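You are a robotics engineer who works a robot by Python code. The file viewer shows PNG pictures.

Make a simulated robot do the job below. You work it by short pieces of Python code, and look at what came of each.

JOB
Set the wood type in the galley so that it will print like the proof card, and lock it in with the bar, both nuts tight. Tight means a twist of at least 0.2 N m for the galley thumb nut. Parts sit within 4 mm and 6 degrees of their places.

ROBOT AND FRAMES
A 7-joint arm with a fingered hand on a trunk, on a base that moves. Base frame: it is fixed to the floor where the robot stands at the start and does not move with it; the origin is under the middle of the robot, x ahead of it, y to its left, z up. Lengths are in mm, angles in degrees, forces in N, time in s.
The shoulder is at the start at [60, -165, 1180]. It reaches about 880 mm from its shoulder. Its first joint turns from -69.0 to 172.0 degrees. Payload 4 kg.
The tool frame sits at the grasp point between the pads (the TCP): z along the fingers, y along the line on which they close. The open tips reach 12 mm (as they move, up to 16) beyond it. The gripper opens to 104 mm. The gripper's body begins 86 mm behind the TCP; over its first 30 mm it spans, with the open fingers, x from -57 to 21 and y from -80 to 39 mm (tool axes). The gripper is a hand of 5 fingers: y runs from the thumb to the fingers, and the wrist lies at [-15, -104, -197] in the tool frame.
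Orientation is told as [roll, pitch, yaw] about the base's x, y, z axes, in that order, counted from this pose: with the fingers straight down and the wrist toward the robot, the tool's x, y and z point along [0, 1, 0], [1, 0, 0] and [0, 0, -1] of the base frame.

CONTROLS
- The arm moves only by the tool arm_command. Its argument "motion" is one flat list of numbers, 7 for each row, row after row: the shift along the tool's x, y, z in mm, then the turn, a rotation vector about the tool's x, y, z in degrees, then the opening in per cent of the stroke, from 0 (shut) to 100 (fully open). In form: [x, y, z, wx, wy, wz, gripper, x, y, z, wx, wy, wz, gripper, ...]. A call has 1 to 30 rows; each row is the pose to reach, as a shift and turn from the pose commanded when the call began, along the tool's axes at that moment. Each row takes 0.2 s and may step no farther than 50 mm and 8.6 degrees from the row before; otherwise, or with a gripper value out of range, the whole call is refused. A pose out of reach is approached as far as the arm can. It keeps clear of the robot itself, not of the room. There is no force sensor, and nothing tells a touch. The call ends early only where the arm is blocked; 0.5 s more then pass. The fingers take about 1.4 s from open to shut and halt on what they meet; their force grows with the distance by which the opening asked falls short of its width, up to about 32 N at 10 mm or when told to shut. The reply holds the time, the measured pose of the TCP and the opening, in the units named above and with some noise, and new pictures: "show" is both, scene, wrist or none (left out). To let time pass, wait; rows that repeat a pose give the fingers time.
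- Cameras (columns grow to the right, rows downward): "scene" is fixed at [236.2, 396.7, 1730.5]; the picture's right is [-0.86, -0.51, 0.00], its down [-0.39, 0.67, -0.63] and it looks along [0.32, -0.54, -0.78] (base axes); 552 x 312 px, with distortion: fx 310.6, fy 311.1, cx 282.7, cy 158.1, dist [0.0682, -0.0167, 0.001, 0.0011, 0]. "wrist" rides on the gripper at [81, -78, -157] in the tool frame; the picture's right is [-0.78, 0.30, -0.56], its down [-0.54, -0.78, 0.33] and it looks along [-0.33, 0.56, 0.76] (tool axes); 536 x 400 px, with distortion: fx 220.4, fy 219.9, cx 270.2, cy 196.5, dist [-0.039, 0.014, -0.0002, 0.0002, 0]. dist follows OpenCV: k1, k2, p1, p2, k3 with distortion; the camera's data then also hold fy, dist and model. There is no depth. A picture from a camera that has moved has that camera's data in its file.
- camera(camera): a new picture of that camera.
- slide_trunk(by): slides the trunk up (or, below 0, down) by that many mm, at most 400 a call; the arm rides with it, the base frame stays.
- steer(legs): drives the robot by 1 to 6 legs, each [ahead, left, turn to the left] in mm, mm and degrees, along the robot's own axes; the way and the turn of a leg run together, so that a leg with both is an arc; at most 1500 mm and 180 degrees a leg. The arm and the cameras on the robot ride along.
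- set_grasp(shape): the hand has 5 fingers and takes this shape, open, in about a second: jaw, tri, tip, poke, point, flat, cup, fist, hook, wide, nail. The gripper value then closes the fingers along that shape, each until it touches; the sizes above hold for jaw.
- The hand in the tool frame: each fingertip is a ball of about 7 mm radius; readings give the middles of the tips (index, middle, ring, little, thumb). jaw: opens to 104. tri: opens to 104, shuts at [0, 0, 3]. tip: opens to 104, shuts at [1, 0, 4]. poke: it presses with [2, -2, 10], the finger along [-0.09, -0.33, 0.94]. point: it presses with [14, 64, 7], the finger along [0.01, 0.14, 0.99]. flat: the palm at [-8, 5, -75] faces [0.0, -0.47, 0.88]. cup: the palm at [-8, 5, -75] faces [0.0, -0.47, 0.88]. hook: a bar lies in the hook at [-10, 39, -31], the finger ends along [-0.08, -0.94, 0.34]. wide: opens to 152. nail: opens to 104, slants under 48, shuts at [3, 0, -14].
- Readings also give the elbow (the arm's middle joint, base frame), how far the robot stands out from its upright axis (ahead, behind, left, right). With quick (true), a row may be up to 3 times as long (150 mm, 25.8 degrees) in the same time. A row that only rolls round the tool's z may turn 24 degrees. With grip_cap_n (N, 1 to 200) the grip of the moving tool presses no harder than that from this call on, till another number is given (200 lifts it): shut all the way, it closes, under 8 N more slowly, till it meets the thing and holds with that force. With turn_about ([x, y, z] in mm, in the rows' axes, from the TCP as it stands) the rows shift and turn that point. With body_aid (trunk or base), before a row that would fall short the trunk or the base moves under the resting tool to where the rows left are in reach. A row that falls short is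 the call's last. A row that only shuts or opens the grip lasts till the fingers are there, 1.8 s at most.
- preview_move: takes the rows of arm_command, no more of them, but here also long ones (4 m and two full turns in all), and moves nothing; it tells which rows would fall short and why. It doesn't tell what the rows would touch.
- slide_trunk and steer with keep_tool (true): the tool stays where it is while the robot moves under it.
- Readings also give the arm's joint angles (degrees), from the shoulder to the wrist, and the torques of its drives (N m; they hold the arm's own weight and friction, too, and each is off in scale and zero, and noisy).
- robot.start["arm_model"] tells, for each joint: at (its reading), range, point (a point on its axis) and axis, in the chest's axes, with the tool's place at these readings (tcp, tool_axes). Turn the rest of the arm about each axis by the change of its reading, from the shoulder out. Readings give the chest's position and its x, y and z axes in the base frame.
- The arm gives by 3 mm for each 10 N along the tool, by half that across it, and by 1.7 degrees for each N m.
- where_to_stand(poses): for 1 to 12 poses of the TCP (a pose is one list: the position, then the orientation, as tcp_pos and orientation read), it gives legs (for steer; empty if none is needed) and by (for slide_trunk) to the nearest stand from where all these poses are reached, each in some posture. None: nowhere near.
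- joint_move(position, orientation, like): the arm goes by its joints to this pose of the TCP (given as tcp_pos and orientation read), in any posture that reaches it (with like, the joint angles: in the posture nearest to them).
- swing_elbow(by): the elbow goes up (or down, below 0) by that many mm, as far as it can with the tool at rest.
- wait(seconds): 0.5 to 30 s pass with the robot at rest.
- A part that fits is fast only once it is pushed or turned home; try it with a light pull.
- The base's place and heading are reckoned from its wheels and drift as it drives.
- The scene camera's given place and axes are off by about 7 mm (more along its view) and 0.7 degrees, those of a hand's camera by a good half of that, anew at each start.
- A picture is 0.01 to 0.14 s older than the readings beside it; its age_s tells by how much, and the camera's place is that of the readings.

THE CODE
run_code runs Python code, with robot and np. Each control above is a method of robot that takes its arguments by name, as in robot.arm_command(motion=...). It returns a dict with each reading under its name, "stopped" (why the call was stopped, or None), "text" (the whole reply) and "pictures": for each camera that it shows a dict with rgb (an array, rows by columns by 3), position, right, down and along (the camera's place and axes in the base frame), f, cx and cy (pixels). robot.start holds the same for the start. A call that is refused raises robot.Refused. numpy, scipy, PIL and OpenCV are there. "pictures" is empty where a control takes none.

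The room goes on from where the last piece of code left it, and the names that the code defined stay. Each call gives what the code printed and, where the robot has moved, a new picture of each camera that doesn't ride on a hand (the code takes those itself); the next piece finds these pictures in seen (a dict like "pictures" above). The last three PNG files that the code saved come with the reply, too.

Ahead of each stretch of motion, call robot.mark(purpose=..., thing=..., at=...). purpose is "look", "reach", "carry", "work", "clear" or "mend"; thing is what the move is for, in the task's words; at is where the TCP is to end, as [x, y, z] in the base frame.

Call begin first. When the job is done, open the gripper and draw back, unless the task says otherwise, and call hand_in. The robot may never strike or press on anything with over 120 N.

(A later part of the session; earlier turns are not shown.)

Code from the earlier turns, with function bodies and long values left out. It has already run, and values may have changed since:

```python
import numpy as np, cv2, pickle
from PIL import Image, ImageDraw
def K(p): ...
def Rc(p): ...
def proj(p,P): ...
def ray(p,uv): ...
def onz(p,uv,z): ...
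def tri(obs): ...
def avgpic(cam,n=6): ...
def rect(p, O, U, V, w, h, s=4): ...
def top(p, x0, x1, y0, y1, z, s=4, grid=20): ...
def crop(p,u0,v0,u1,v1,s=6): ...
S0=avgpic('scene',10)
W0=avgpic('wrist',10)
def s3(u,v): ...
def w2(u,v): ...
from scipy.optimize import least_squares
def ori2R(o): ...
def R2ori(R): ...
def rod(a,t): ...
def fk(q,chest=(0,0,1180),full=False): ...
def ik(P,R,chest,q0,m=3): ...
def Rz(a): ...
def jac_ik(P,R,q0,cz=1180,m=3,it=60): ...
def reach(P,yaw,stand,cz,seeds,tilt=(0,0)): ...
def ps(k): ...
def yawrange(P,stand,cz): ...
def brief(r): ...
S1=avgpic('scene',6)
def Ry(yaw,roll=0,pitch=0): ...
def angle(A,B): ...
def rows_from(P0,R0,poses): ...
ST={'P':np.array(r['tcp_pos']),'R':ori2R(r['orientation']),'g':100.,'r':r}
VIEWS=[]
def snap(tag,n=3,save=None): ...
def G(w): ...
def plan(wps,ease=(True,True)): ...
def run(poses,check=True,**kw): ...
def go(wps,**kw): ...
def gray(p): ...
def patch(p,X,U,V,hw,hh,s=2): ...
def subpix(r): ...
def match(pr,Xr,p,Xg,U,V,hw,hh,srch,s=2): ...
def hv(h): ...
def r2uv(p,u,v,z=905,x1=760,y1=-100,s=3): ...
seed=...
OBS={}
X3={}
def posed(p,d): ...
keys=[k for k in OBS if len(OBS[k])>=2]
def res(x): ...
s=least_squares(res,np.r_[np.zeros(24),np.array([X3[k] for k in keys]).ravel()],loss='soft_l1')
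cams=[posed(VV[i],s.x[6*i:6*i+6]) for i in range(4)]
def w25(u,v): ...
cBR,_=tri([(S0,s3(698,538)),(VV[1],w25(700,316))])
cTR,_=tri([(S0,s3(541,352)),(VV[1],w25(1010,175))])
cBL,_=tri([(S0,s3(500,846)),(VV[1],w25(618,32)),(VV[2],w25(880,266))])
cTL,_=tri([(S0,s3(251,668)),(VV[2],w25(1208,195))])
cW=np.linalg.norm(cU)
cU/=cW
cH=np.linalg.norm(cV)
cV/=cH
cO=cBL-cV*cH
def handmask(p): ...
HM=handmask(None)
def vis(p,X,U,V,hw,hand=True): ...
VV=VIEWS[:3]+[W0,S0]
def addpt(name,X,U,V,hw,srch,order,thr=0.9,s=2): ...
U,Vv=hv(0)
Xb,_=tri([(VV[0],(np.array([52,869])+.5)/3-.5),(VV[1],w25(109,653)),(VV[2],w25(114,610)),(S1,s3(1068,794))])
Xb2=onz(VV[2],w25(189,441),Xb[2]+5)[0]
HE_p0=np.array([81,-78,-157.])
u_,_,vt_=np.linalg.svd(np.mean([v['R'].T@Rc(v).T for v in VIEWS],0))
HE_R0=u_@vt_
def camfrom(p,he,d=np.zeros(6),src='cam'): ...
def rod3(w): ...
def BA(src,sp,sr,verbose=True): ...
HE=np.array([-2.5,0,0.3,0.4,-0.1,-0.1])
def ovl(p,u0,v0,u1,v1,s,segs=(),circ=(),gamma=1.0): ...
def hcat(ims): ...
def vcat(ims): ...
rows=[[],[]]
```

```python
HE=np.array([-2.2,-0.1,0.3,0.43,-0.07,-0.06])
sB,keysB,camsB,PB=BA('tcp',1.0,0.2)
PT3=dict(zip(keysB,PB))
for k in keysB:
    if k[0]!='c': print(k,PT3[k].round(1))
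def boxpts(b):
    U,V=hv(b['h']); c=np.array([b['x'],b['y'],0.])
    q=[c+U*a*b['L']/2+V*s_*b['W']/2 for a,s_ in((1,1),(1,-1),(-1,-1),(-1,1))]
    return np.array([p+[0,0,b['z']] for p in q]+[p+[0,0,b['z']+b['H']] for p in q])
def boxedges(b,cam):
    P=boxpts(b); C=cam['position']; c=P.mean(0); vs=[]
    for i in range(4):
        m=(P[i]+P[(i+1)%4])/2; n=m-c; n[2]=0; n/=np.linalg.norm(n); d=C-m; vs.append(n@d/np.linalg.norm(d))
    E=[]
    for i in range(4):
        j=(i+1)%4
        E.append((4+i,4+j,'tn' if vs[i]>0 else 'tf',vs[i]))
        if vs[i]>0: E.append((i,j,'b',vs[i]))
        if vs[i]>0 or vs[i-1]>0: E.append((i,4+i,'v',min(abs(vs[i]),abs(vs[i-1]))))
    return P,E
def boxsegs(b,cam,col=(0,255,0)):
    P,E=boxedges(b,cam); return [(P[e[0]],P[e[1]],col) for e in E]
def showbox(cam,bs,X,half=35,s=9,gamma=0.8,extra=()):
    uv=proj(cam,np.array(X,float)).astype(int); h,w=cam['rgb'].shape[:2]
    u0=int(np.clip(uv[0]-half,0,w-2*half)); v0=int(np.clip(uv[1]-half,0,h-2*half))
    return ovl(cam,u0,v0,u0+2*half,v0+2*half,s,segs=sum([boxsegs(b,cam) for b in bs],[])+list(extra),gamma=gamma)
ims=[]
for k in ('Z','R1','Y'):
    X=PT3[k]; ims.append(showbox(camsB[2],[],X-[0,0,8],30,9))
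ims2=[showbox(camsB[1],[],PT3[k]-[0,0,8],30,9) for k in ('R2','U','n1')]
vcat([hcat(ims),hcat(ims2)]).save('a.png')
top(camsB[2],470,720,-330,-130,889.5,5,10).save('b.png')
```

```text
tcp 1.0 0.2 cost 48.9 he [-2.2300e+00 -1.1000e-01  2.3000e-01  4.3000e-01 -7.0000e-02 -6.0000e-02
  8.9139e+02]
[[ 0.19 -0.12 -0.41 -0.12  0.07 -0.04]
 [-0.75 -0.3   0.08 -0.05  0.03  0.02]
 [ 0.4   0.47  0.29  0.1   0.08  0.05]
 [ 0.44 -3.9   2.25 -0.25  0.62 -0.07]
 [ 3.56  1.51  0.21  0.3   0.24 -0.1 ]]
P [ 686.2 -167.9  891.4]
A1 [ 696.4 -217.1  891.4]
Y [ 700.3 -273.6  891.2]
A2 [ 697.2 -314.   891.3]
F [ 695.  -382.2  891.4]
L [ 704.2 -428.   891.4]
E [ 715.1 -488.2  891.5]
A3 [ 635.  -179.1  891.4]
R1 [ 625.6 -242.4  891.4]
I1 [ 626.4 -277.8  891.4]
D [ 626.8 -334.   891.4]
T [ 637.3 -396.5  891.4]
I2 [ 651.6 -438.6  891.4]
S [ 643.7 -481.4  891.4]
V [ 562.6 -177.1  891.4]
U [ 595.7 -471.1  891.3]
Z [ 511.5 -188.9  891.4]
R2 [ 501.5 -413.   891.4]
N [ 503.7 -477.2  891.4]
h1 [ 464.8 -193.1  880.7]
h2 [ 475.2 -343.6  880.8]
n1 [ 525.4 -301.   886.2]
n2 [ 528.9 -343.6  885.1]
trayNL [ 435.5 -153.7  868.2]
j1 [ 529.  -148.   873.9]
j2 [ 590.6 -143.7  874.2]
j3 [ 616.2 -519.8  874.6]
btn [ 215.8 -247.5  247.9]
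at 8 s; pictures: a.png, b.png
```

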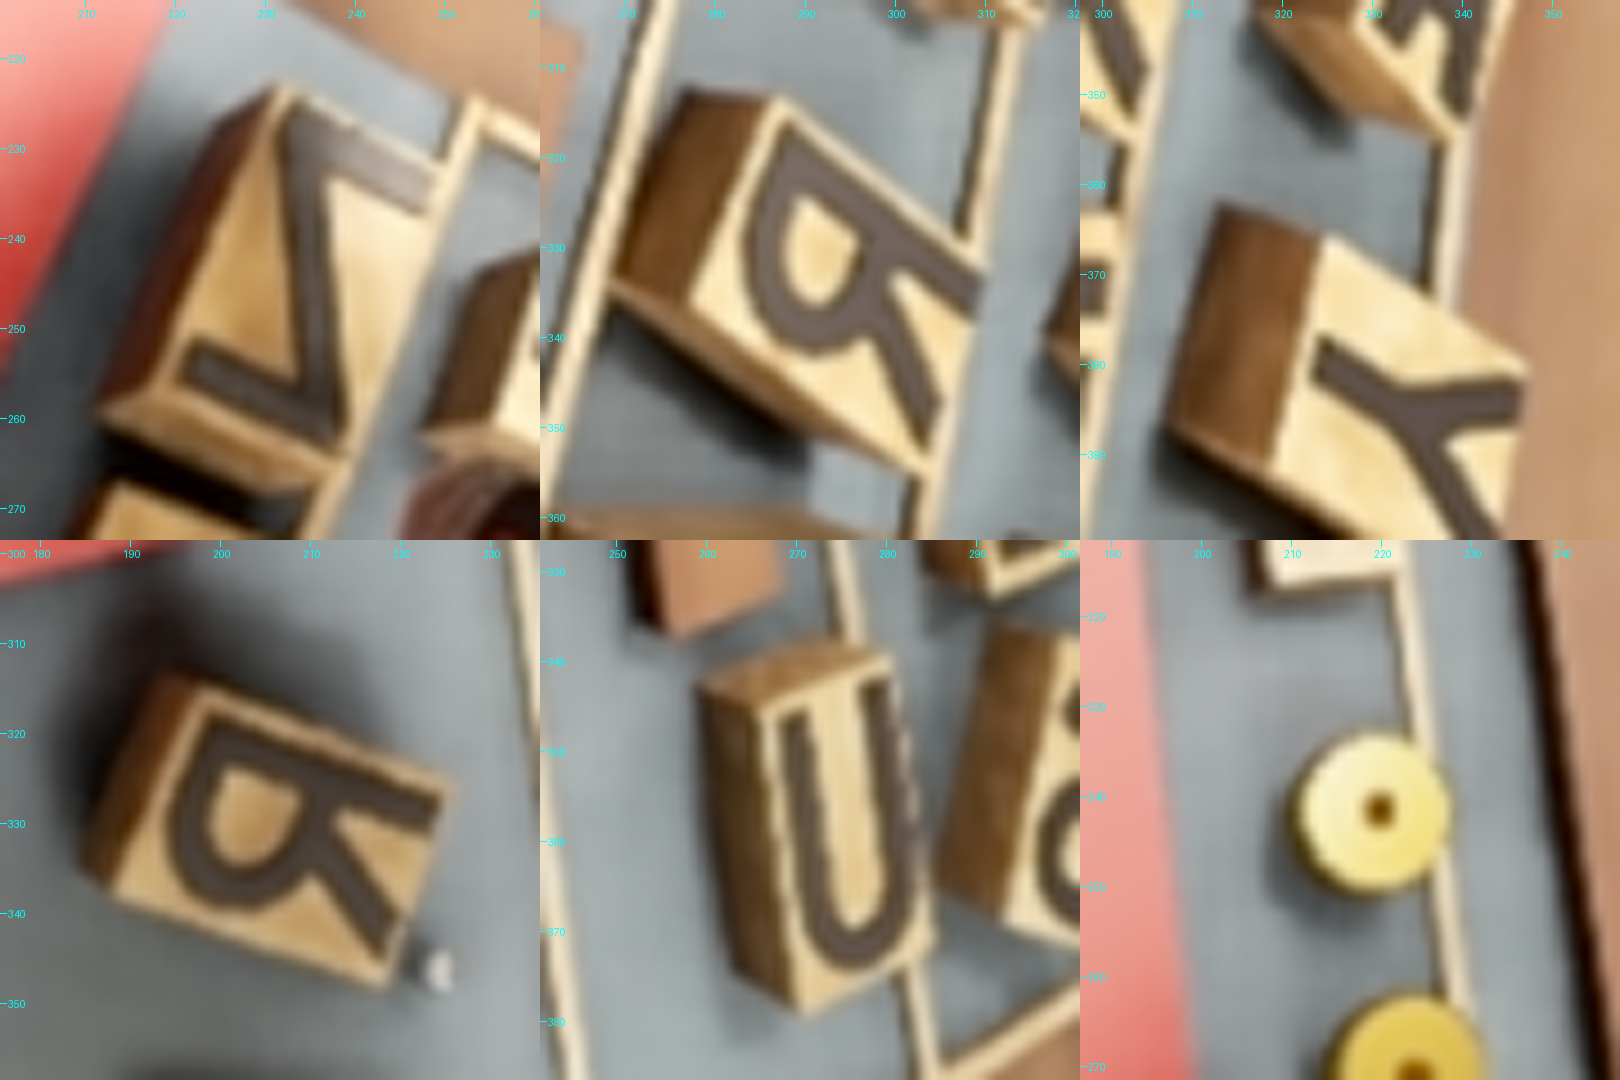

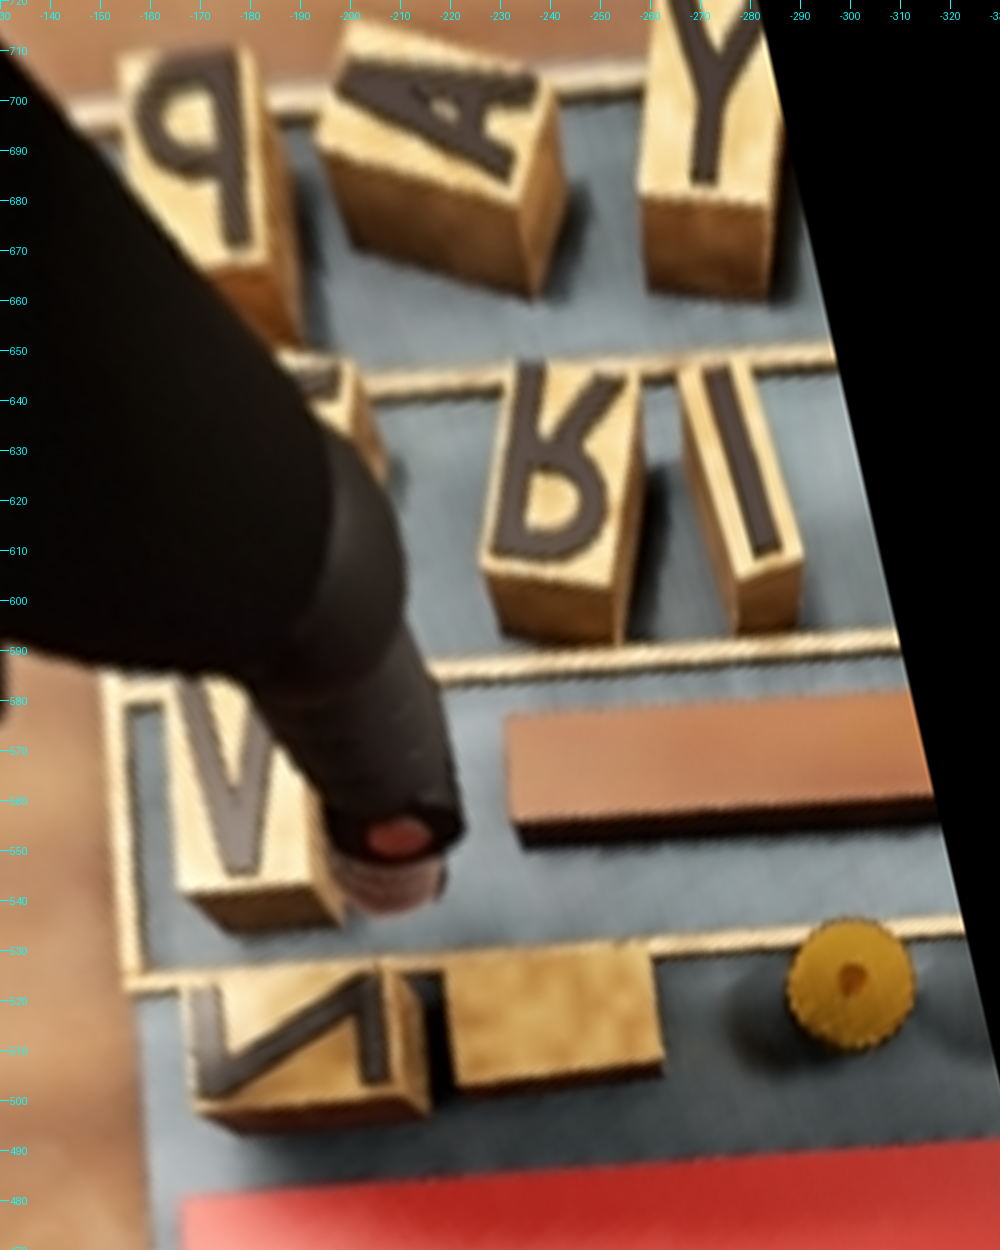

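```python
def occluded(P,C,boxes,skip):
    # P (n,3) -> bool, segment P->C hits any other box
    out=np.zeros(len(P),bool); D=C-P
    for b in boxes:
        if b is skip: continue
        U,V=hv(b['h']); M=np.array([U,V,[0,0,1.]]); c=np.array([b['x'],b['y'],b['z']+b['H']/2])
        if np.linalg.norm(c-P.mean(0))>b['L']/2+170: continue
        o=(P-c)@M.T; d=D@M.T; d[np.abs(d)<1e-9]=1e-9; hs=np.array([b['L']/2+.8,b['W']/2+.8,b['H']/2+b.get('gl',0)*.5])
        t1=(-hs-o)/d; t2=(hs-o)/d; tn=np.minimum(t1,t2).max(1); tf=np.maximum(t1,t2).min(1)
        out|=(tn<tf)&(tf>0.004)&(tn<1)
    return out
def prep(p):
    if 'lin' not in p:
        im=np.asarray(p['rgb'],np.float32); p['lin']=im
    return p['lin']
def handocc(cam,uv):
    if 'hm' not in cam:
        m=np.zeros((400,536),np.uint8)
        if cam['rgb'].shape[1]!=536: cam['hm']=np.zeros(cam['rgb'].shape[:2],np.uint8)
        else:
            poly=np.array([(800,440),(830,370),(920,365),(1020,450),(1260,595),(1340,595),(1340,1000),(1035,1000),(1030,890),(890,705),(750,765),(700,745),(705,660),(725,560),(745,470)])/2.5
            cv2.fillPoly(m,[poly.astype(np.int32)],1)
            T=lambda t:tuple(int(round(a)) for a in proj(cam,cam['Pt']+cam['Rt']@np.array(t,float)))
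            ti=cam['tips'][0]; th=cam['tips'][4]
            a=T(ti); b=T(th)
            cv2.line(m,(a[0]+3,a[1]),(328,163),1,19); cv2.line(m,((a[0]+328)//2,(a[1]+163)//2-3),(328,163),1,26)
            cv2.line(m,(b[0]+3,b[1]+2),(300,275),1,25); cv2.line(m,((b[0]+300)//2,(b[1]+275)//2),(305,272),1,36)
            cam['hm']=m
    h,w=cam['hm'].shape; ok=(uv[:,0]>4)&(uv[:,0]<w-5)&(uv[:,1]>4)&(uv[:,1]<h-5)
    o=np.ones(len(uv),bool); o[ok]=cam['hm'][uv[ok,1].round().astype(int),uv[ok,0].round().astype(int)]>0
    return o
def measure(b,cam,boxes,srch=2.5,kinds=('tn','tf','b','v'),seglen=9):
    P,E=boxedges(b,cam); im=prep(cam); out=[]
    if ((P-cam['position'])@cam['along']).min()<40: return out
    for i,j,kind,vz in E:
        if kind not in kinds: continue
        L=np.linalg.norm(P[j]-P[i]); ns=max(1,int(round(L/seglen))); mg=min(2.5,L*.2)/L
        # skip faces seen too thin
        thin=False
        if kind in('tn','b'):
            m=(P[i%4]+P[j%4])/2; a=proj(cam,np.array([m,m+[0,0,b['H']],P[i%4],P[j%4]])); t=a[3]-a[2]; t/=np.linalg.norm(t)
            thin=abs((a[1]-a[0])@[-t[1],t[0]])<2.8
        if kind=='v' and vz<0.08: thin=True
        if thin and kind!='tn': continue
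        for s_ in range(ns):
            ts=mg+(1-2*mg)*(s_+np.linspace(0.05,.95,7))/ns; X=P[i]+ts[:,None]*(P[j]-P[i]); uv=proj(cam,X)
            if handocc(cam,uv).any() or occluded(X,cam['position'],boxes,b).any(): continue
            t=uv[-1]-uv[0]
            if np.linalg.norm(t)<2: continue
            t/=np.linalg.norm(t); n=np.array([-t[1],t[0]]); ds=np.arange(-srch-1,srch+1.01,.25)
            Q=(uv[:,None,:]+ds[None,:,None]*n).astype(np.float32)
            pr=cv2.remap(im,Q[...,0],Q[...,1],cv2.INTER_CUBIC).mean(0)
            g=(pr[4:]-pr[:-4]); dd=ds[2:-2]
            inward=np.sign((proj(cam,(P[4:].mean(0) if kind[0]=='t' else P.mean(0)))-uv[3])@n)
            if kind=='tn': sc=(g@[.45,.45,.1])*inward
            elif kind=='tf': sc=(g@[1,0,-1])*inward
            else: sc=np.sqrt((g@[.3,.4,.3])**2+(g@[1,0,-1])**2)
            if b.get('any'): sc=np.sqrt((g**2).sum(1)/2)
            w=sc*np.exp(-(dd/(srch*1.2))**2/2); k=int(np.argmax(w))
            while 0<k<len(sc)-1 and (sc[k+1]>sc[k] or sc[k-1]>sc[k]): k+=1 if sc[k+1]>sc[k] else -1
            if k==0 or k==len(sc)-1 or sc[k]<9: continue
            off=dd[k]+.25*.5*(sc[k-1]-sc[k+1])/(sc[k-1]-2*sc[k]+sc[k+1]-1e-9)
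            wt={'tn':1,'tf':.5,'b':.6,'v':.6}[kind]*(0.4 if thin else 1)*min(1,sc[k]/25)
            out.append((i,j,ts[3],n,uv[3]@n+off,wt,kind))
    return out
def edge_res(b,cam,ms):
    if not ms: return np.zeros(0)
    P=boxpts(b); X=np.array([P[m[0]]+m[2]*(P[m[1]]-P[m[0]]) for m in ms]); uv=proj(cam,X)
    return ((uv*np.array([m[3] for m in ms])).sum(1)-np.array([m[4] for m in ms]))*np.array([m[5] for m in ms])
def fitbox(b,cams,boxes,free=('x','y','h'),srchs=(3.5,2,1.5),prior=None,kinds=('tn','tf','b','v')):
    b0=dict(b); prior=prior or {}
    for sr in srchs:
        ms=[measure(b,c,boxes,sr,kinds) for c in cams]
        if sum(map(len,ms))<4: return None
        def f(x):
            bb=dict(b); bb.update(zip(free,x))
            return np.r_[np.concatenate([edge_res(bb,c,m) for c,m in zip(cams,ms)])/0.25,[(bb[k]-b0[k])/prior.get(k,6) for k in free]]
        s=least_squares(f,[b[k] for k in free],loss='cauchy'); b.update(zip(free,map(float,s.x)))
    e=s.fun[:-len(free)]*.25
    sd=np.sqrt(np.diag(np.linalg.inv(s.jac.T@s.jac)))
    return len(e),round(float(np.median(np.abs(e))),2),sd.round(2).tolist()
ZT=869.5
B={}
hs={'P':6,'A1':74,'Y':-3,'A2':7,'F':90,'L':3,'E':166,'A3':85,'R1':174,'I1':16,'D':108,'T':135,'I2':3,'S':55,'V':3,'U':92,'Z':93,'R2':151,'N':-17}
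for k,h in hs.items(): B[k]=dict(x=PT3[k][0],y=PT3[k][1],h=h,L=42,W=14 if k[0]=='I' else 26,H=20,z=ZT,gl=1.5)
B['sp']=dict(x=518.5,y=-243,h=94,L=42,W=26,H=10,z=ZT)
B['strip']=dict(x=574,y=-336,h=94,L=208,W=22,H=10,z=ZT)
B['bar']=dict(x=472,y=-268,h=94,L=212,W=40,H=10,z=ZT,any=1)
CA=camsB[:3]
for k,b in B.items():
    o=fitbox(b,CA,list(B.values()),srchs=(4,3))
    o=fitbox(b,CA,list(B.values()),free=('x','y','h','L','W','H','z'),srchs=(3,2,1.5),prior={'z':2})
    print(k,{a:round(b[a],1) for a in 'xyhLWHz'},round(b['z']+b['H'],1),o[:2])
ims=[showbox(CA[2],[B[k]],[B[k]['x'],B[k]['y'],882],30,9) for k in ('Z','sp','R1')]
ims2=[showbox(CA[1],[B[k]],[B[k]['x'],B[k]['y'],882],30,9) for k in ('R2','U','E')]
vcat([hcat(ims),hcat(ims2)]).save('a.png')
```

```text
P {'x': 684.5, 'y': -169.0, 'h': 4.0, 'L': 35.9, 'W': 26.5, 'H': 19.1, 'z': 869.5} 888.6 (44, 0.08)
A1 {'x': 695.2, 'y': -217.5, 'h': 73.3, 'L': 41.4, 'W': 24.9, 'H': 20.2, 'z': 870.6} 890.8 (46, 0.07)
Y {'x': 699.4, 'y': -272.8, 'h': -4.7, 'L': 42.6, 'W': 26.9, 'H': 20.3, 'z': 870.9} 891.2 (30, 0.07)
A2 {'x': 697.9, 'y': -313.1, 'h': 8.3, 'L': 41.6, 'W': 28.3, 'H': 18.0, 'z': 869.6} 887.6 (16, 0.05)
F {'x': 692.5, 'y': -381.1, 'h': 86.3, 'L': 44.6, 'W': 21.8, 'H': 19.1, 'z': 869.4} 888.5 (19, 0.07)
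L {'x': 701.1, 'y': -429.5, 'h': 5.5, 'L': 36.1, 'W': 27.3, 'H': 25.5, 'z': 865.6} 891.0 (33, 0.11)
E {'x': 710.3, 'y': -486.7, 'h': 166.3, 'L': 36.0, 'W': 26.3, 'H': 19.2, 'z': 870.5} 889.7 (35, 0.11)
A3 {'x': 637.6, 'y': -178.6, 'h': 83.0, 'L': 41.7, 'W': 27.3, 'H': 19.5, 'z': 868.5} 888.0 (48, 0.05)
R1 {'x': 626.1, 'y': -242.0, 'h': 172.2, 'L': 45.6, 'W': 27.0, 'H': 20.6, 'z': 869.4} 890.0 (77, 0.14)
I1 {'x': 626.8, 'y': -277.9, 'h': 16.1, 'L': 45.5, 'W': 14.3, 'H': 20.0, 'z': 870.9} 891.0 (57, 0.12)
D {'x': 625.3, 'y': -335.4, 'h': 106.0, 'L': 43.7, 'W': 27.8, 'H': 22.8, 'z': 869.5} 892.4 (29, 0.08)
T {'x': 637.0, 'y': -395.6, 'h': 132.6, 'L': 43.7, 'W': 27.2, 'H': 19.2, 'z': 869.6} 888.8 (29, 0.07)
I2 {'x': 651.3, 'y': -439.2, 'h': 3.3, 'L': 41.8, 'W': 15.0, 'H': 19.3, 'z': 870.4} 889.7 (39, 0.07)
S {'x': 646.3, 'y': -481.4, 'h': 60.0, 'L': 43.6, 'W': 27.7, 'H': 20.2, 'z': 870.5} 890.7 (39, 0.07)
V {'x': 564.5, 'y': -176.9, 'h': 4.2, 'L': 44.3, 'W': 26.6, 'H': 20.2, 'z': 868.5} 888.6 (71, 0.09)
U {'x': 596.2, 'y': -471.5, 'h': 91.9, 'L': 42.9, 'W': 27.6, 'H': 20.3, 'z': 870.4} 890.7 (50, 0.09)
Z {'x': 513.7, 'y': -188.0, 'h': 94.7, 'L': 42.9, 'W': 28.8, 'H': 20.9, 'z': 867.3} 888.3 (87, 0.11)
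R2 {'x': 500.8, 'y': -413.5, 'h': 150.8, 'L': 42.7, 'W': 27.0, 'H': 20.0, 'z': 870.5} 890.4 (35, 0.07)
N {'x': 501.9, 'y': -477.2, 'h': -18.2, 'L': 42.3, 'W': 28.1, 'H': 20.4, 'z': 873.5} 893.8 (35, 0.07)
sp {'x': 521.0, 'y': -238.9, 'h': 97.1, 'L': 43.5, 'W': 27.1, 'H': 12.5, 'z': 869.3} 881.8 (54, 0.07)
strip {'x': 576.1, 'y': -334.6, 'h': 93.5, 'L': 209.0, 'W': 22.0, 'H': 13.0, 'z': 870.4} 883.5 (139, 0.04)
bar {'x': 470.0, 'y': -268.4, 'h': 94.1, 'L': 211.0, 'W': 39.8, 'H': 10.6, 'z': 869.6} 880.2 (150, 0.03)
at 8 s; pictures: a.png
```

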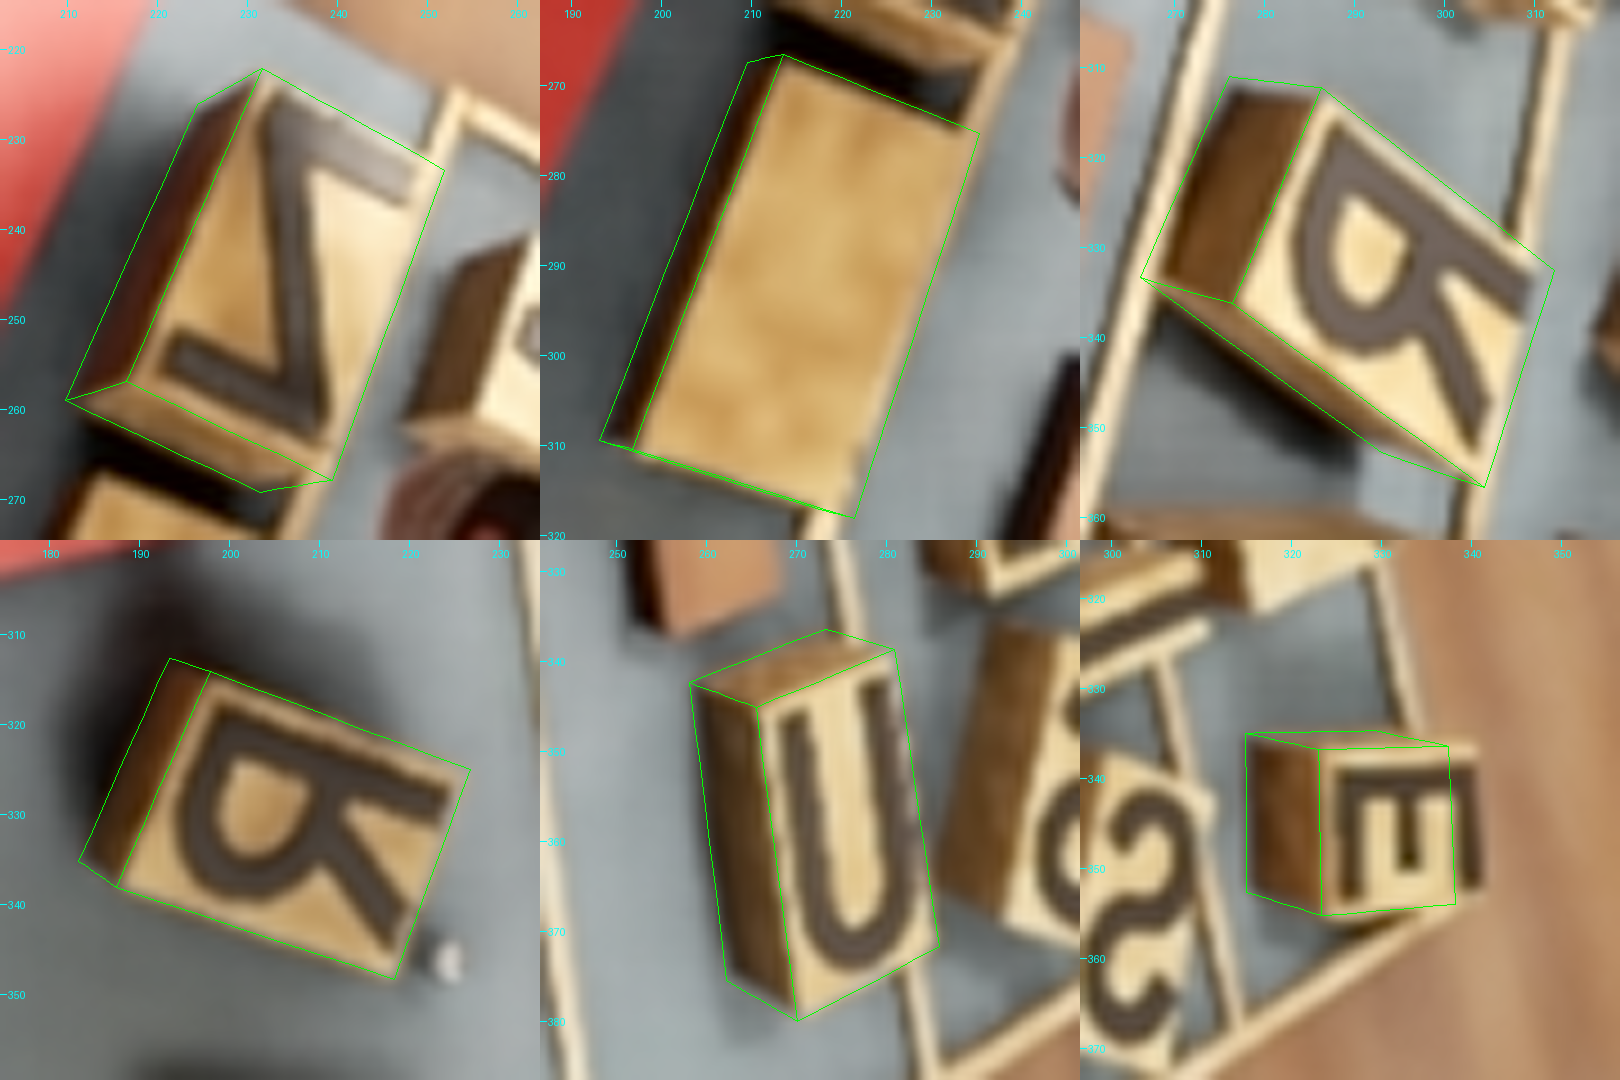

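```python
def prep(p):
    if 'lin2' not in p:
        im=np.clip(np.asarray(p['rgb'],np.float32),0,255)/255; p['lin2']=(im**GAM*255*1.2).astype(np.float32)
    return p['lin2']
for GAM in (1.0,1.6,2.2):
    for c in CA: c.pop('lin2',None)
    print('gam',GAM)
    for k in ('R2','U','V','I2','A1','sp','strip','bar'):
        b=dict(B[k]); o=fitbox(b,CA,[x for kk,x in B.items() if kk!=k],free=('x','y','h','L','W','H','z'),srchs=(2,1.5),prior={'z':2})
        print(k,{a:round(b[a],1) for a in 'xyhLWHz'},round(b['z']+b['H'],1),o[:2])
a=ovl(CA[1],155,0,285,125,6.4 and 6); b=ovl(CA[2],245,60,365,190,6)
hcat([a,b]).save('a.png')
ovl(CA[0],0,0,130,90,9).save('b.png')
```

```text
gam 1.0
R2 {'x': 500.7, 'y': -413.4, 'h': 150.9, 'L': 42.8, 'W': 27.0, 'H': 19.6, 'z': 871.2} 890.8 (35, 0.06)
U {'x': 596.1, 'y': -471.4, 'h': 91.9, 'L': 42.9, 'W': 27.7, 'H': 20.2, 'z': 870.7} 890.9 (50, 0.09)
V {'x': 564.6, 'y': -176.7, 'h': 4.2, 'L': 44.3, 'W': 26.6, 'H': 20.2, 'z': 868.2} 888.4 (73, 0.07)
I2 {'x': 651.1, 'y': -439.1, 'h': 3.2, 'L': 41.8, 'W': 15.0, 'H': 19.3, 'z': 870.8} 890.0 (39, 0.08)
A1 {'x': 695.2, 'y': -217.5, 'h': 73.3, 'L': 41.4, 'W': 25.1, 'H': 20.2, 'z': 870.7} 890.9 (47, 0.08)
sp {'x': 521.0, 'y': -238.9, 'h': 97.0, 'L': 43.4, 'W': 27.0, 'H': 12.5, 'z': 869.2} 881.7 (55, 0.07)
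strip {'x': 576.1, 'y': -334.6, 'h': 93.5, 'L': 209.1, 'W': 22.1, 'H': 13.0, 'z': 870.5} 883.5 (139, 0.04)
bar {'x': 470.0, 'y': -268.4, 'h': 94.1, 'L': 211.0, 'W': 39.8, 'H': 10.7, 'z': 869.6} 880.3 (150, 0.03)
gam 1.6
R2 {'x': 500.5, 'y': -413.4, 'h': 151.1, 'L': 42.5, 'W': 26.4, 'H': 20.5, 'z': 870.9} 891.4 (33, 0.08)
U {'x': 595.8, 'y': -471.1, 'h': 91.9, 'L': 42.4, 'W': 27.5, 'H': 21.2, 'z': 870.4} 891.6 (50, 0.11)
V {'x': 564.5, 'y': -177.1, 'h': 4.3, 'L': 44.5, 'W': 26.2, 'H': 20.7, 'z': 868.4} 889.1 (73, 0.1)
I2 {'x': 651.3, 'y': -438.7, 'h': 2.9, 'L': 42.6, 'W': 14.3, 'H': 20.0, 'z': 870.5} 890.5 (36, 0.08)
A1 {'x': 696.3, 'y': -217.4, 'h': 73.6, 'L': 41.7, 'W': 26.7, 'H': 20.7, 'z': 870.2} 890.9 (54, 0.06)
sp {'x': 520.5, 'y': -239.5, 'h': 97.1, 'L': 42.4, 'W': 26.2, 'H': 14.9, 'z': 868.2} 883.1 (55, 0.07)
strip {'x': 576.1, 'y': -334.5, 'h': 93.5, 'L': 208.6, 'W': 21.5, 'H': 14.7, 'z': 868.9} 883.6 (159, 0.05)
bar {'x': 469.9, 'y': -268.5, 'h': 94.1, 'L': 210.4, 'W': 39.4, 'H': 11.0, 'z': 869.6} 880.6 (150, 0.03)
gam 2.2
R2 {'x': 500.5, 'y': -413.3, 'h': 151.2, 'L': 42.3, 'W': 26.1, 'H': 21.0, 'z': 870.6} 891.6 (32, 0.09)
U {'x': 595.7, 'y': -470.9, 'h': 92.0, 'L': 42.3, 'W': 27.5, 'H': 21.8, 'z': 870.1} 891.9 (51, 0.1)
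V {'x': 564.6, 'y': -177.1, 'h': 4.2, 'L': 44.5, 'W': 26.1, 'H': 20.4, 'z': 868.8} 889.2 (73, 0.09)
I2 {'x': 650.9, 'y': -438.6, 'h': 3.0, 'L': 42.1, 'W': 13.9, 'H': 20.3, 'z': 870.5} 890.8 (34, 0.06)
A1 {'x': 696.7, 'y': -217.2, 'h': 73.8, 'L': 41.9, 'W': 26.8, 'H': 21.2, 'z': 869.6} 890.8 (56, 0.09)
sp {'x': 520.4, 'y': -239.6, 'h': 97.0, 'L': 42.1, 'W': 25.8, 'H': 15.0, 'z': 868.3} 883.3 (49, 0.07)
strip {'x': 576.4, 'y': -334.4, 'h': 93.6, 'L': 208.5, 'W': 21.1, 'H': 16.3, 'z': 866.9} 883.2 (160, 0.05)
bar {'x': 469.8, 'y': -268.5, 'h': 94.1, 'L': 210.0, 'W': 39.1, 'H': 11.3, 'z': 869.6} 880.9 (151, 0.03)
at 8 s; pictures: a.png, b.png
```

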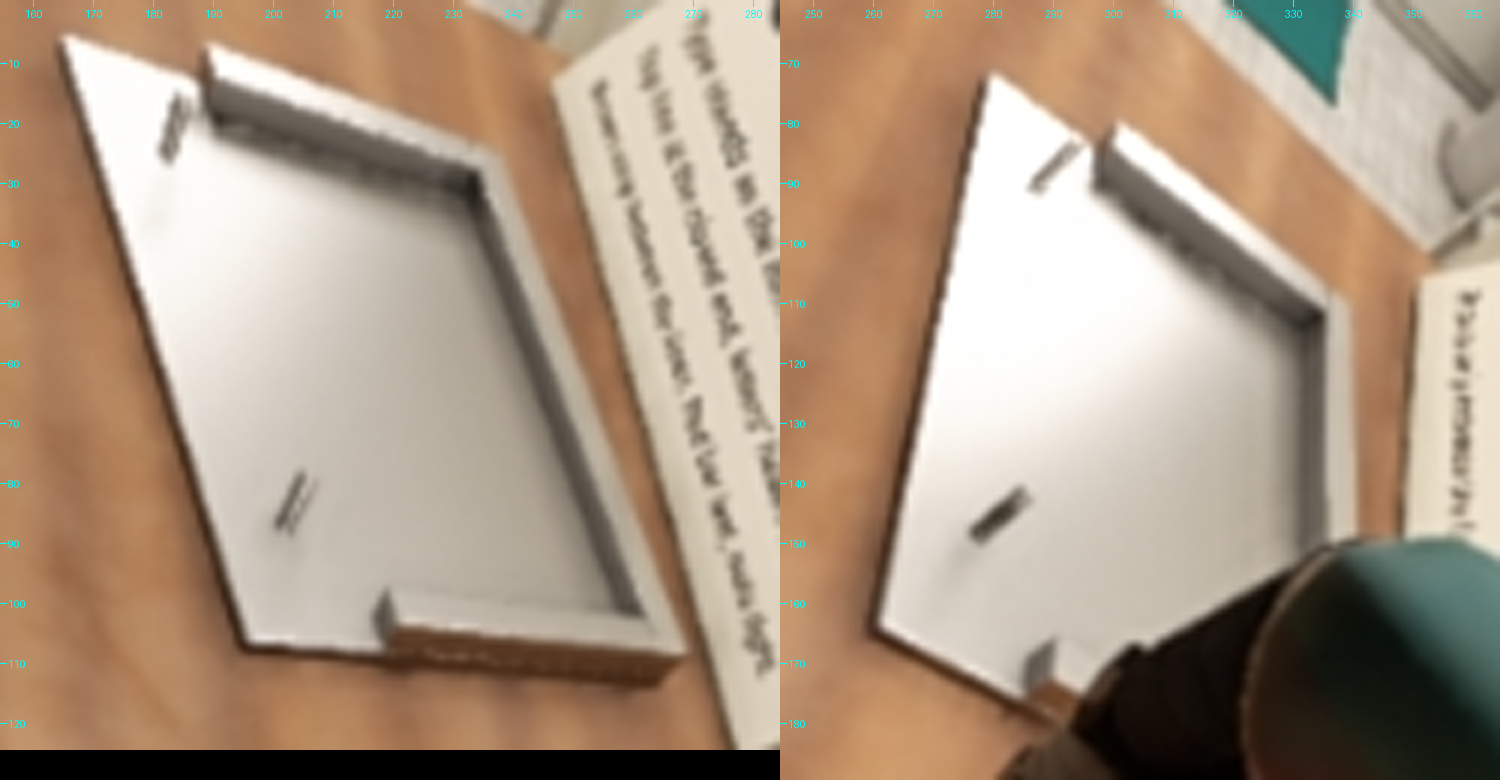

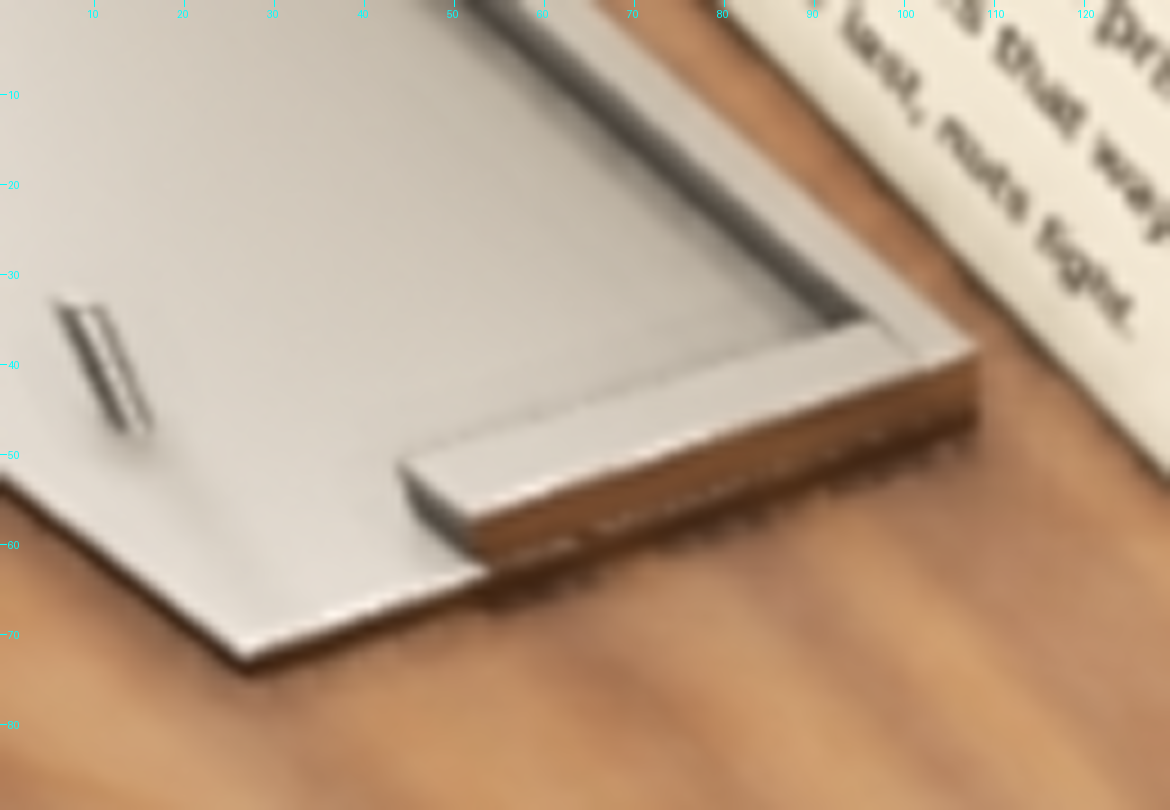

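```python
GAM=2.0
for c in CA: c.pop('lin2',None)
def cp(u,v,u0,v0,s): return np.array([(u+.5)/s-.5+u0,(v+.5)/s-.5+v0])
GN=['x','y','h','z','W','t','Hr','Ls','Lp','us','vs','Hs']
GL=dict(x=645,y=-12,h=15,z=870,W=212,t=14,Hr=14,Ls=105,Lp=150,us=75,vs=127,Hs=22)
def gpt(g,u,v,w=0):
    U,V=hv(g['h']); return np.array([g['x'],g['y'],g['z']+w])+V*u-U*v
def gname(g,n):
    W,t,H=g['W'],g['t'],g['Hr']
    return gpt(g,*{'pNL':(W+t,g['Lp'],0),'pNR':(-t,g['Lp'],0),'lOT':(W+t,g['Ls'],H),'lIT':(W,g['Ls'],H),'lIB':(W,g['Ls'],0),'fLO':(W+t,-t,H),'fLI':(W,0,H),'fRI':(0,0,H),'fRO':(-t,-t,H),
     'rIT':(0,g['Ls'],H),'rOT':(-t,g['Ls'],H),'rOB':(-t,g['Ls'],0),'rIB':(0,g['Ls'],0),'sRb':(W/2-g['us'],g['vs'],0),'sRt':(W/2-g['us'],g['vs'],g['Hs']),'sLb':(W/2+g['us'],g['vs'],0),'sLt':(W/2+g['us'],g['vs'],g['Hs'])}[n])
go1={'pNL':(65,36),'pNR':(247,642),'lOT':(210,44),'lIT':(205,76),'lIB':(211,120),'fLO':(498,152),'fLI':(478,170),'fRI':(645,616),'fRO':(686,654),'rIT':(388,589),'rOT':(396,622),'rOB':(386,653),'rIB':(374,622),'sRb':(284,531),'sRt':(311,474),'sLb':(170,162),'sLt':(184,96)}
go2={'pNL':(992,72),'pNR':(878,624),'lOT':(1117,122),'lIT':(1100,148),'lIB':(1096,185),'fLI':(1325,317),'fLO':(1349,300),'rIT':(1055,637),'sRb':(975,537),'sRt':(1025,492),'sLb':(1035,188),'sLt':(1080,147)}
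go0={'pNR':(245,655),'rIT':(398,459),'rOT':(470,519),'rOB':(490,568),'rIB':(415,512),'fRI':(872,319),'fRO':(980,347),'sRb':(132,432),'sRt':(78,305)}
gos={'pNL':(903,1015),'pNR':(1019,652),'fRO':(779,582),'fLO':(622,928),'fRI':(796,597),'fLI':(657,912),'rOT':(947,619),'sRb':(963,699),'sLb':(885,928)}
gob=[(camsB[1],n,cp(*uv,155,0,6)) for n,uv in go1.items()]+[(camsB[2],n,cp(uv[0]-780,uv[1],245,60,6)) for n,uv in go2.items()]+[(camsB[0],n,cp(*uv,0,0,9)) for n,uv in go0.items()]+[(camsB[4],n,cp(*uv,80,70,5)) for n,uv in gos.items()]
def f(x):
    g=dict(zip(GN,x)); return np.concatenate([proj(c,gname(g,n))-uv for c,n,uv in gob])/0.4
s=least_squares(f,[GL[k] for k in GN],loss='soft_l1'); GL=dict(zip(GN,map(float,s.x)))
print({k:round(v,1) for k,v in GL.items()},np.sqrt(np.mean(s.fun**2))*.4, np.sqrt(np.diag(np.linalg.inv(s.jac.T@s.jac))).round(1))
for k,b in B.items():
    if k in('strip','bar'): continue
    b.update(L=42,W=13 if k[0]=='I' else 26,H=13.3 if k=='sp' else 21.2,z=869.7,gl=0.5)
for k,b in B.items():
    if k in hs: b.update(x=PT3[k][0],y=PT3[k][1])
    o=fitbox(b,CA,list(B.values()),srchs=(3,2,1.5)); print(k,{a:round(b[a],1) for a in 'xyh'},o)
def tray_overlay(cam,z,x0=420,x1=750,y0=-540,y1=-130,s=3.5,bs=None):
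    I=top(cam,x0,x1,y0,y1,z,s); d=ImageDraw.Draw(I)
    for b in (bs or B.values()):
        P=boxpts(b)[4:]; P=onz(cam,proj(cam,P),z); q=[((y1-p[1])*s,(x1-p[0])*s) for p in P]; d.line(q+q[:1],fill=(0,255,0))
    return I
tray_overlay(CA[0],891).save('a.png')
```

```text
{'x': 641.0, 'y': -1.5, 'h': 14.4, 'z': 869.2, 'W': 210.4, 't': 14.0, 'Hr': 13.9, 'Ls': 103.7, 'Lp': 149.4, 'us': 75.3, 'vs': 125.6, 'Hs': 23.8} 0.6092732315257023 [0.6 0.6 0.1 0.5 0.7 0.4 0.4 0.6 0.7 0.3 0.6 0.5]
P {'x': 686.3, 'y': -169.6, 'h': 4.2} (47, 0.15, [0.37, 0.16, 0.69])
A1 {'x': 696.2, 'y': -217.2, 'h': 73.5} (57, 0.11, [0.15, 0.19, 0.65])
Y {'x': 699.6, 'y': -272.6, 'h': -5.3} (34, 0.07, [0.19, 0.19, 0.78])
A2 {'x': 696.2, 'y': -313.8, 'h': 8.6} (18, 0.11, [0.51, 0.47, 2.06])
F {'x': 688.5, 'y': -380.6, 'h': 93.8} (18, 0.19, [0.55, 0.88, 2.77])
L {'x': 704.7, 'y': -428.9, 'h': 5.0} (32, 0.12, [0.34, 0.21, 0.91])
E {'x': 712.4, 'y': -487.1, 'h': 166.9} (36, 0.15, [0.31, 0.32, 1.13])
A3 {'x': 635.8, 'y': -179.5, 'h': 83.2} (54, 0.1, [0.17, 0.23, 0.72])
R1 {'x': 624.2, 'y': -242.1, 'h': 172.0} (79, 0.17, [0.2, 0.1, 0.48])
I1 {'x': 625.3, 'y': -277.9, 'h': 16.4} (49, 0.17, [0.27, 0.13, 0.49])
D {'x': 625.5, 'y': -335.0, 'h': 106.5} (30, 0.16, [0.32, 0.43, 1.52])
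T {'x': 635.4, 'y': -395.7, 'h': 133.1} (29, 0.09, [0.39, 0.4, 1.1])
I2 {'x': 650.9, 'y': -438.4, 'h': 2.4} (35, 0.14, [0.37, 0.21, 0.9])
S {'x': 645.8, 'y': -481.2, 'h': 60.4} (41, 0.07, [0.21, 0.26, 0.87])
V {'x': 562.6, 'y': -178.1, 'h': 4.2} (71, 0.1, [0.15, 0.14, 0.54])
U {'x': 595.5, 'y': -471.2, 'h': 92.0} (51, 0.17, [0.16, 0.18, 0.67])
Z {'x': 511.9, 'y': -189.1, 'h': 95.3} (76, 0.22, [0.1, 0.21, 0.46])
R2 {'x': 500.6, 'y': -413.4, 'h': 151.2} (32, 0.08, [0.19, 0.17, 0.84])
N {'x': 503.1, 'y': -477.3, 'h': -18.1} (29, 0.16, [0.21, 0.13, 0.54])
sp {'x': 520.5, 'y': -239.5, 'h': 97.0} (53, 0.08, [0.12, 0.18, 0.61])
strip {'x': 576.2, 'y': -334.6, 'h': 93.5} (139, 0.12, [0.13, 0.23, 0.11])
bar {'x': 470.0, 'y': -268.4, 'h': 94.1} (150, 0.09, [0.08, 0.19, 0.08])
at 8 s; pictures: a.png
```

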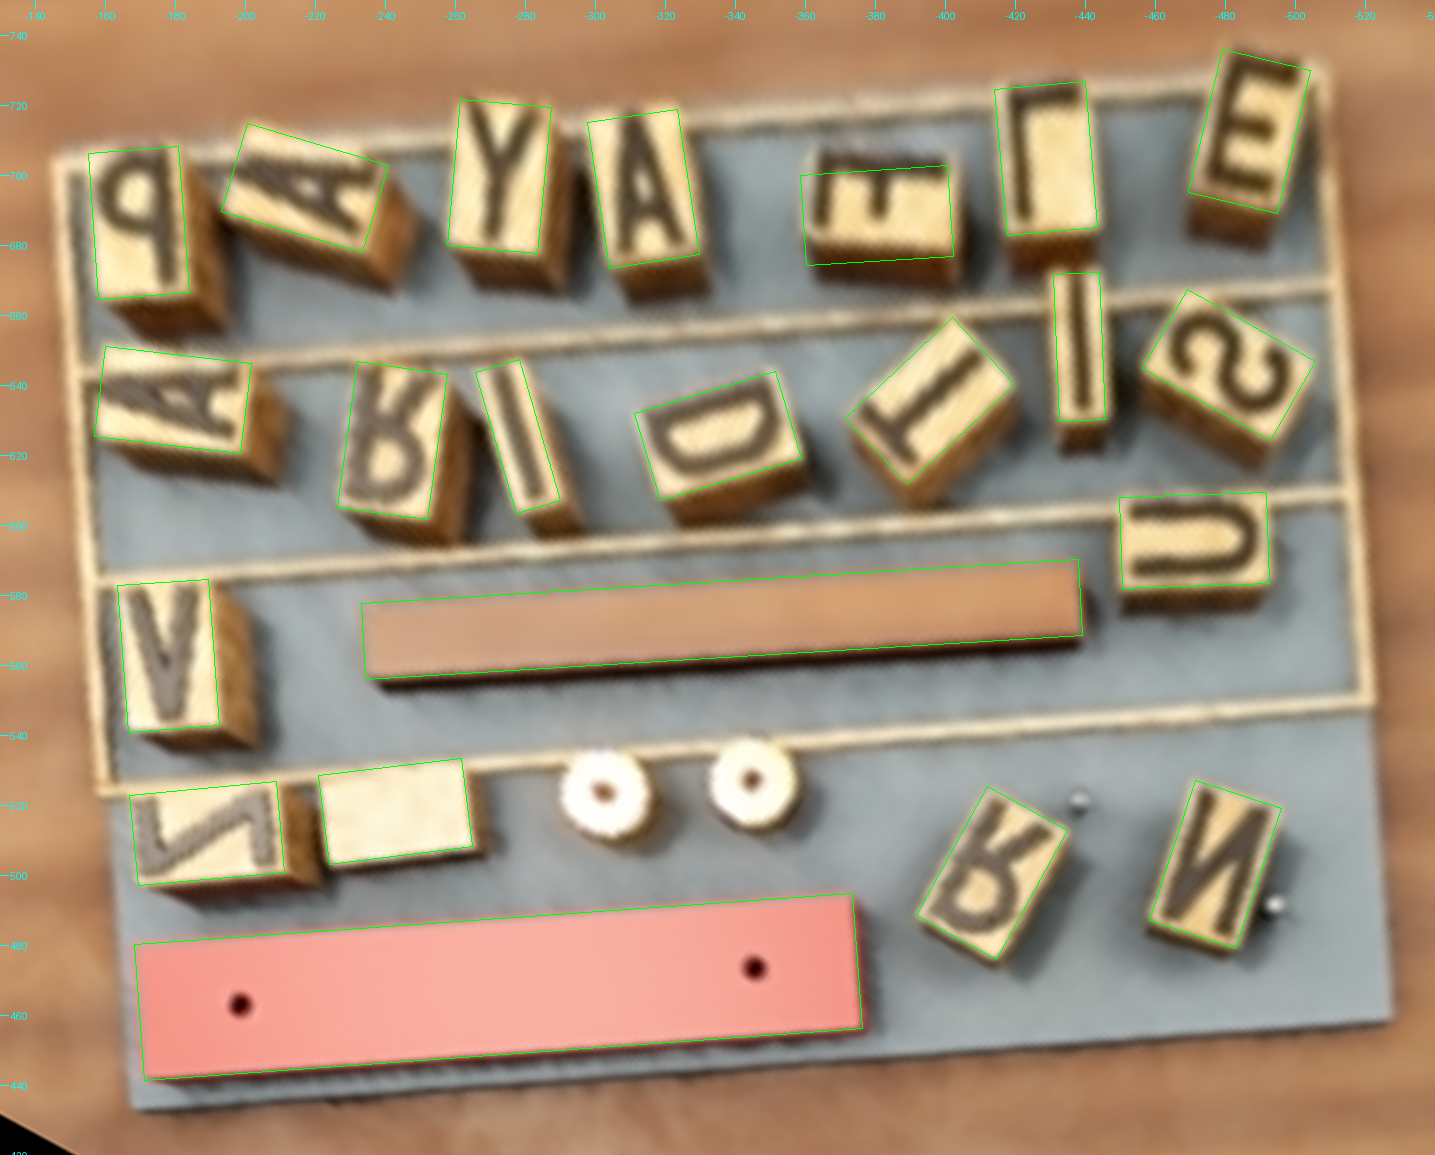

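```python
def pv(poses):
    t=robot.preview_move(motion=rows_from(ST['P'],ST['R'],[(p[:3],Ry(p[3]) if np.isscalar(p[3]) else p[3],50) for p in poses]))['text']
    return t.split('fingertips')[0].strip()
def gp(u,v,w,yaw): return list(gpt(GL,u,v,w))+[yaw]
print('Z',pv([[512,-195,930,50],[512,-195,930,5],[512,-195,889,5],[512,-195,930,5],gp(31,21,60,104),gp(31,21,19,104)]))
print('I2',pv([gp(31,21,60,104),[655,-438,930,92],[655,-438,889,92]]))
print('N',pv([gp(60,21,60,104),[503,-477,930,40],[503,-477,930,-18],[503,-477,889,-18]]))
print('E',pv([gp(60,21,60,14),[650,-250,930,90],[712,-487,930,167],[712,-487,889,167]]))
print('E77',pv([gp(60,21,60,14),[712,-487,930,77],[712,-487,889,77],[712,-487,930,77],gp(60,21,60,0),gp(96,21,60,-75),gp(96,21,19,-75)]))
print('F180',pv([gp(100,21,60,14),[650,-250,930,90],[693,-381,930,179],[693,-381,889,179]]))
print('F0',pv([gp(100,21,60,14),[693,-381,930,0],[693,-381,889,0],[693,-381,930,0],gp(148,21,60,-75),gp(148,21,19,-75)]))
print('R1',pv([gp(100,21,60,14),[620,-100,930,90],[624,-242,930,172],[624,-242,889,172],[624,-242,930,172],[620,-100,930,90],gp(195,21,60,14),gp(195,21,19,14),gp(195,85,19,14)]))
print('R2',pv([gp(100,85,60,14),[550,-200,930,90],[500,-413,930,151],[500,-413,889,151]]))
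print('T',pv([gp(100,85,60,14),[550,-200,930,90],[635,-396,930,133],[635,-396,889,133]]))
print('strip',pv([gp(100,21,60,14),[576,-335,930,3.5],[576,-335,884,3.5]]))
print('bar',pv([gp(100,21,60,14),[470,-268,930,4],[470,-268,882,4]]))
```

```text
Z would fall short: row 5, 6 (row 5: joint 1, 2 at its end (1 is at the shoulder); short by 47.0 mm and 18.0 degrees; another posture of the arm reaches the last pose; with body_aid the robot looks for a place from which the rows are in reach)
I2 would fall short: row 1, 2 (row 1: joint 1, 2 at its end (1 is at the shoulder); short by 61.0 mm and 3.0 degrees; another posture of the arm reaches the last pose; with body_aid the robot looks for a place from which the rows are in reach)
N would fall short: row 1, 2, 3 (row 1: joint 1, 2 at its end (1 is at the shoulder); short by 80.0 mm and 4.0 degrees; another posture of the arm reaches the last pose; with body_aid the robot looks for a place from which the rows are in reach)
E would fall short: row 1, 2, 3, 4 (row 1: joint 1, 2 at its end (1 is at the shoulder); short by 81.0 mm and 24.0 degrees; no clear posture reaches the last pose from here; it does with the base 100.0 mm ahead and 0.0 to the left; it does with the tool turned by [-3.0, -15.0, 0.0] degrees about the base axes; with body_aid the robot looks for a place from which the rows are in reach)
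E77 would fall short: row 1, 2, 5, 6, 7 (row 1: joint 1, 2 at its end (1 is at the shoulder); short by 81.0 mm and 24.0 degrees; another posture of the arm reaches the last pose; with body_aid the robot looks for a place from which the rows are in reach)
F180 would fall short: row 1, 2, 3, 4 (row 1: joint 1, 2 at its end (1 is at the shoulder); short by 111.0 mm and 29.0 degrees; another posture of the arm reaches the last pose; with body_aid the robot looks for a place from which the rows are in reach)
F0 would fall short: row 1, 2, 5, 6 (row 1: joint 1, 2 at its end (1 is at the shoulder); short by 111.0 mm and 29.0 degrees; no clear posture reaches the last pose from here; it does with the base 100.0 mm ahead and 0.0 to the left; it does with the tool turned by [29.0, 8.0, 0.0] degrees about the base axes; with body_aid the robot looks for a place from which the rows are in reach)
R1 would fall short: row 1, 2, 4, 7, 8, 9 (row 1: joint 1, 2 at its end (1 is at the shoulder); short by 111.0 mm and 29.0 degrees; another posture of the arm reaches the last pose; with body_aid the robot looks for a place from which the rows are in reach)
R2 would fall short: row 1, 2 (row 1: joint 1, 2 at its end (1 is at the shoulder); short by 95.0 mm and 28.0 degrees; another posture of the arm reaches the last pose; with body_aid the robot looks for a place from which the rows are in reach)
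T would fall short: row 1, 2 (row 1: joint 1, 2 at its end (1 is at the shoulder); short by 95.0 mm and 28.0 degrees; another posture of the arm reaches the last pose; with body_aid the robot looks for a place from which the rows are in reach)
strip would fall short: row 1, 2 (row 1: joint 1, 2 at its end (1 is at the shoulder); short by 111.0 mm and 29.0 degrees; another posture of the arm reaches the last pose; with body_aid the robot looks for a place from which the rows are in reach)
bar would fall short: row 1, 2, 3 (row 1: joint 1, 2 at its end (1 is at the shoulder); short by 111.0 mm and 29.0 degrees; the last pose is in reach with the trunk moved by 50.0 mm; with body_aid the robot looks for a place from which the rows are in reach)
at 8 s; pictures: scene
```

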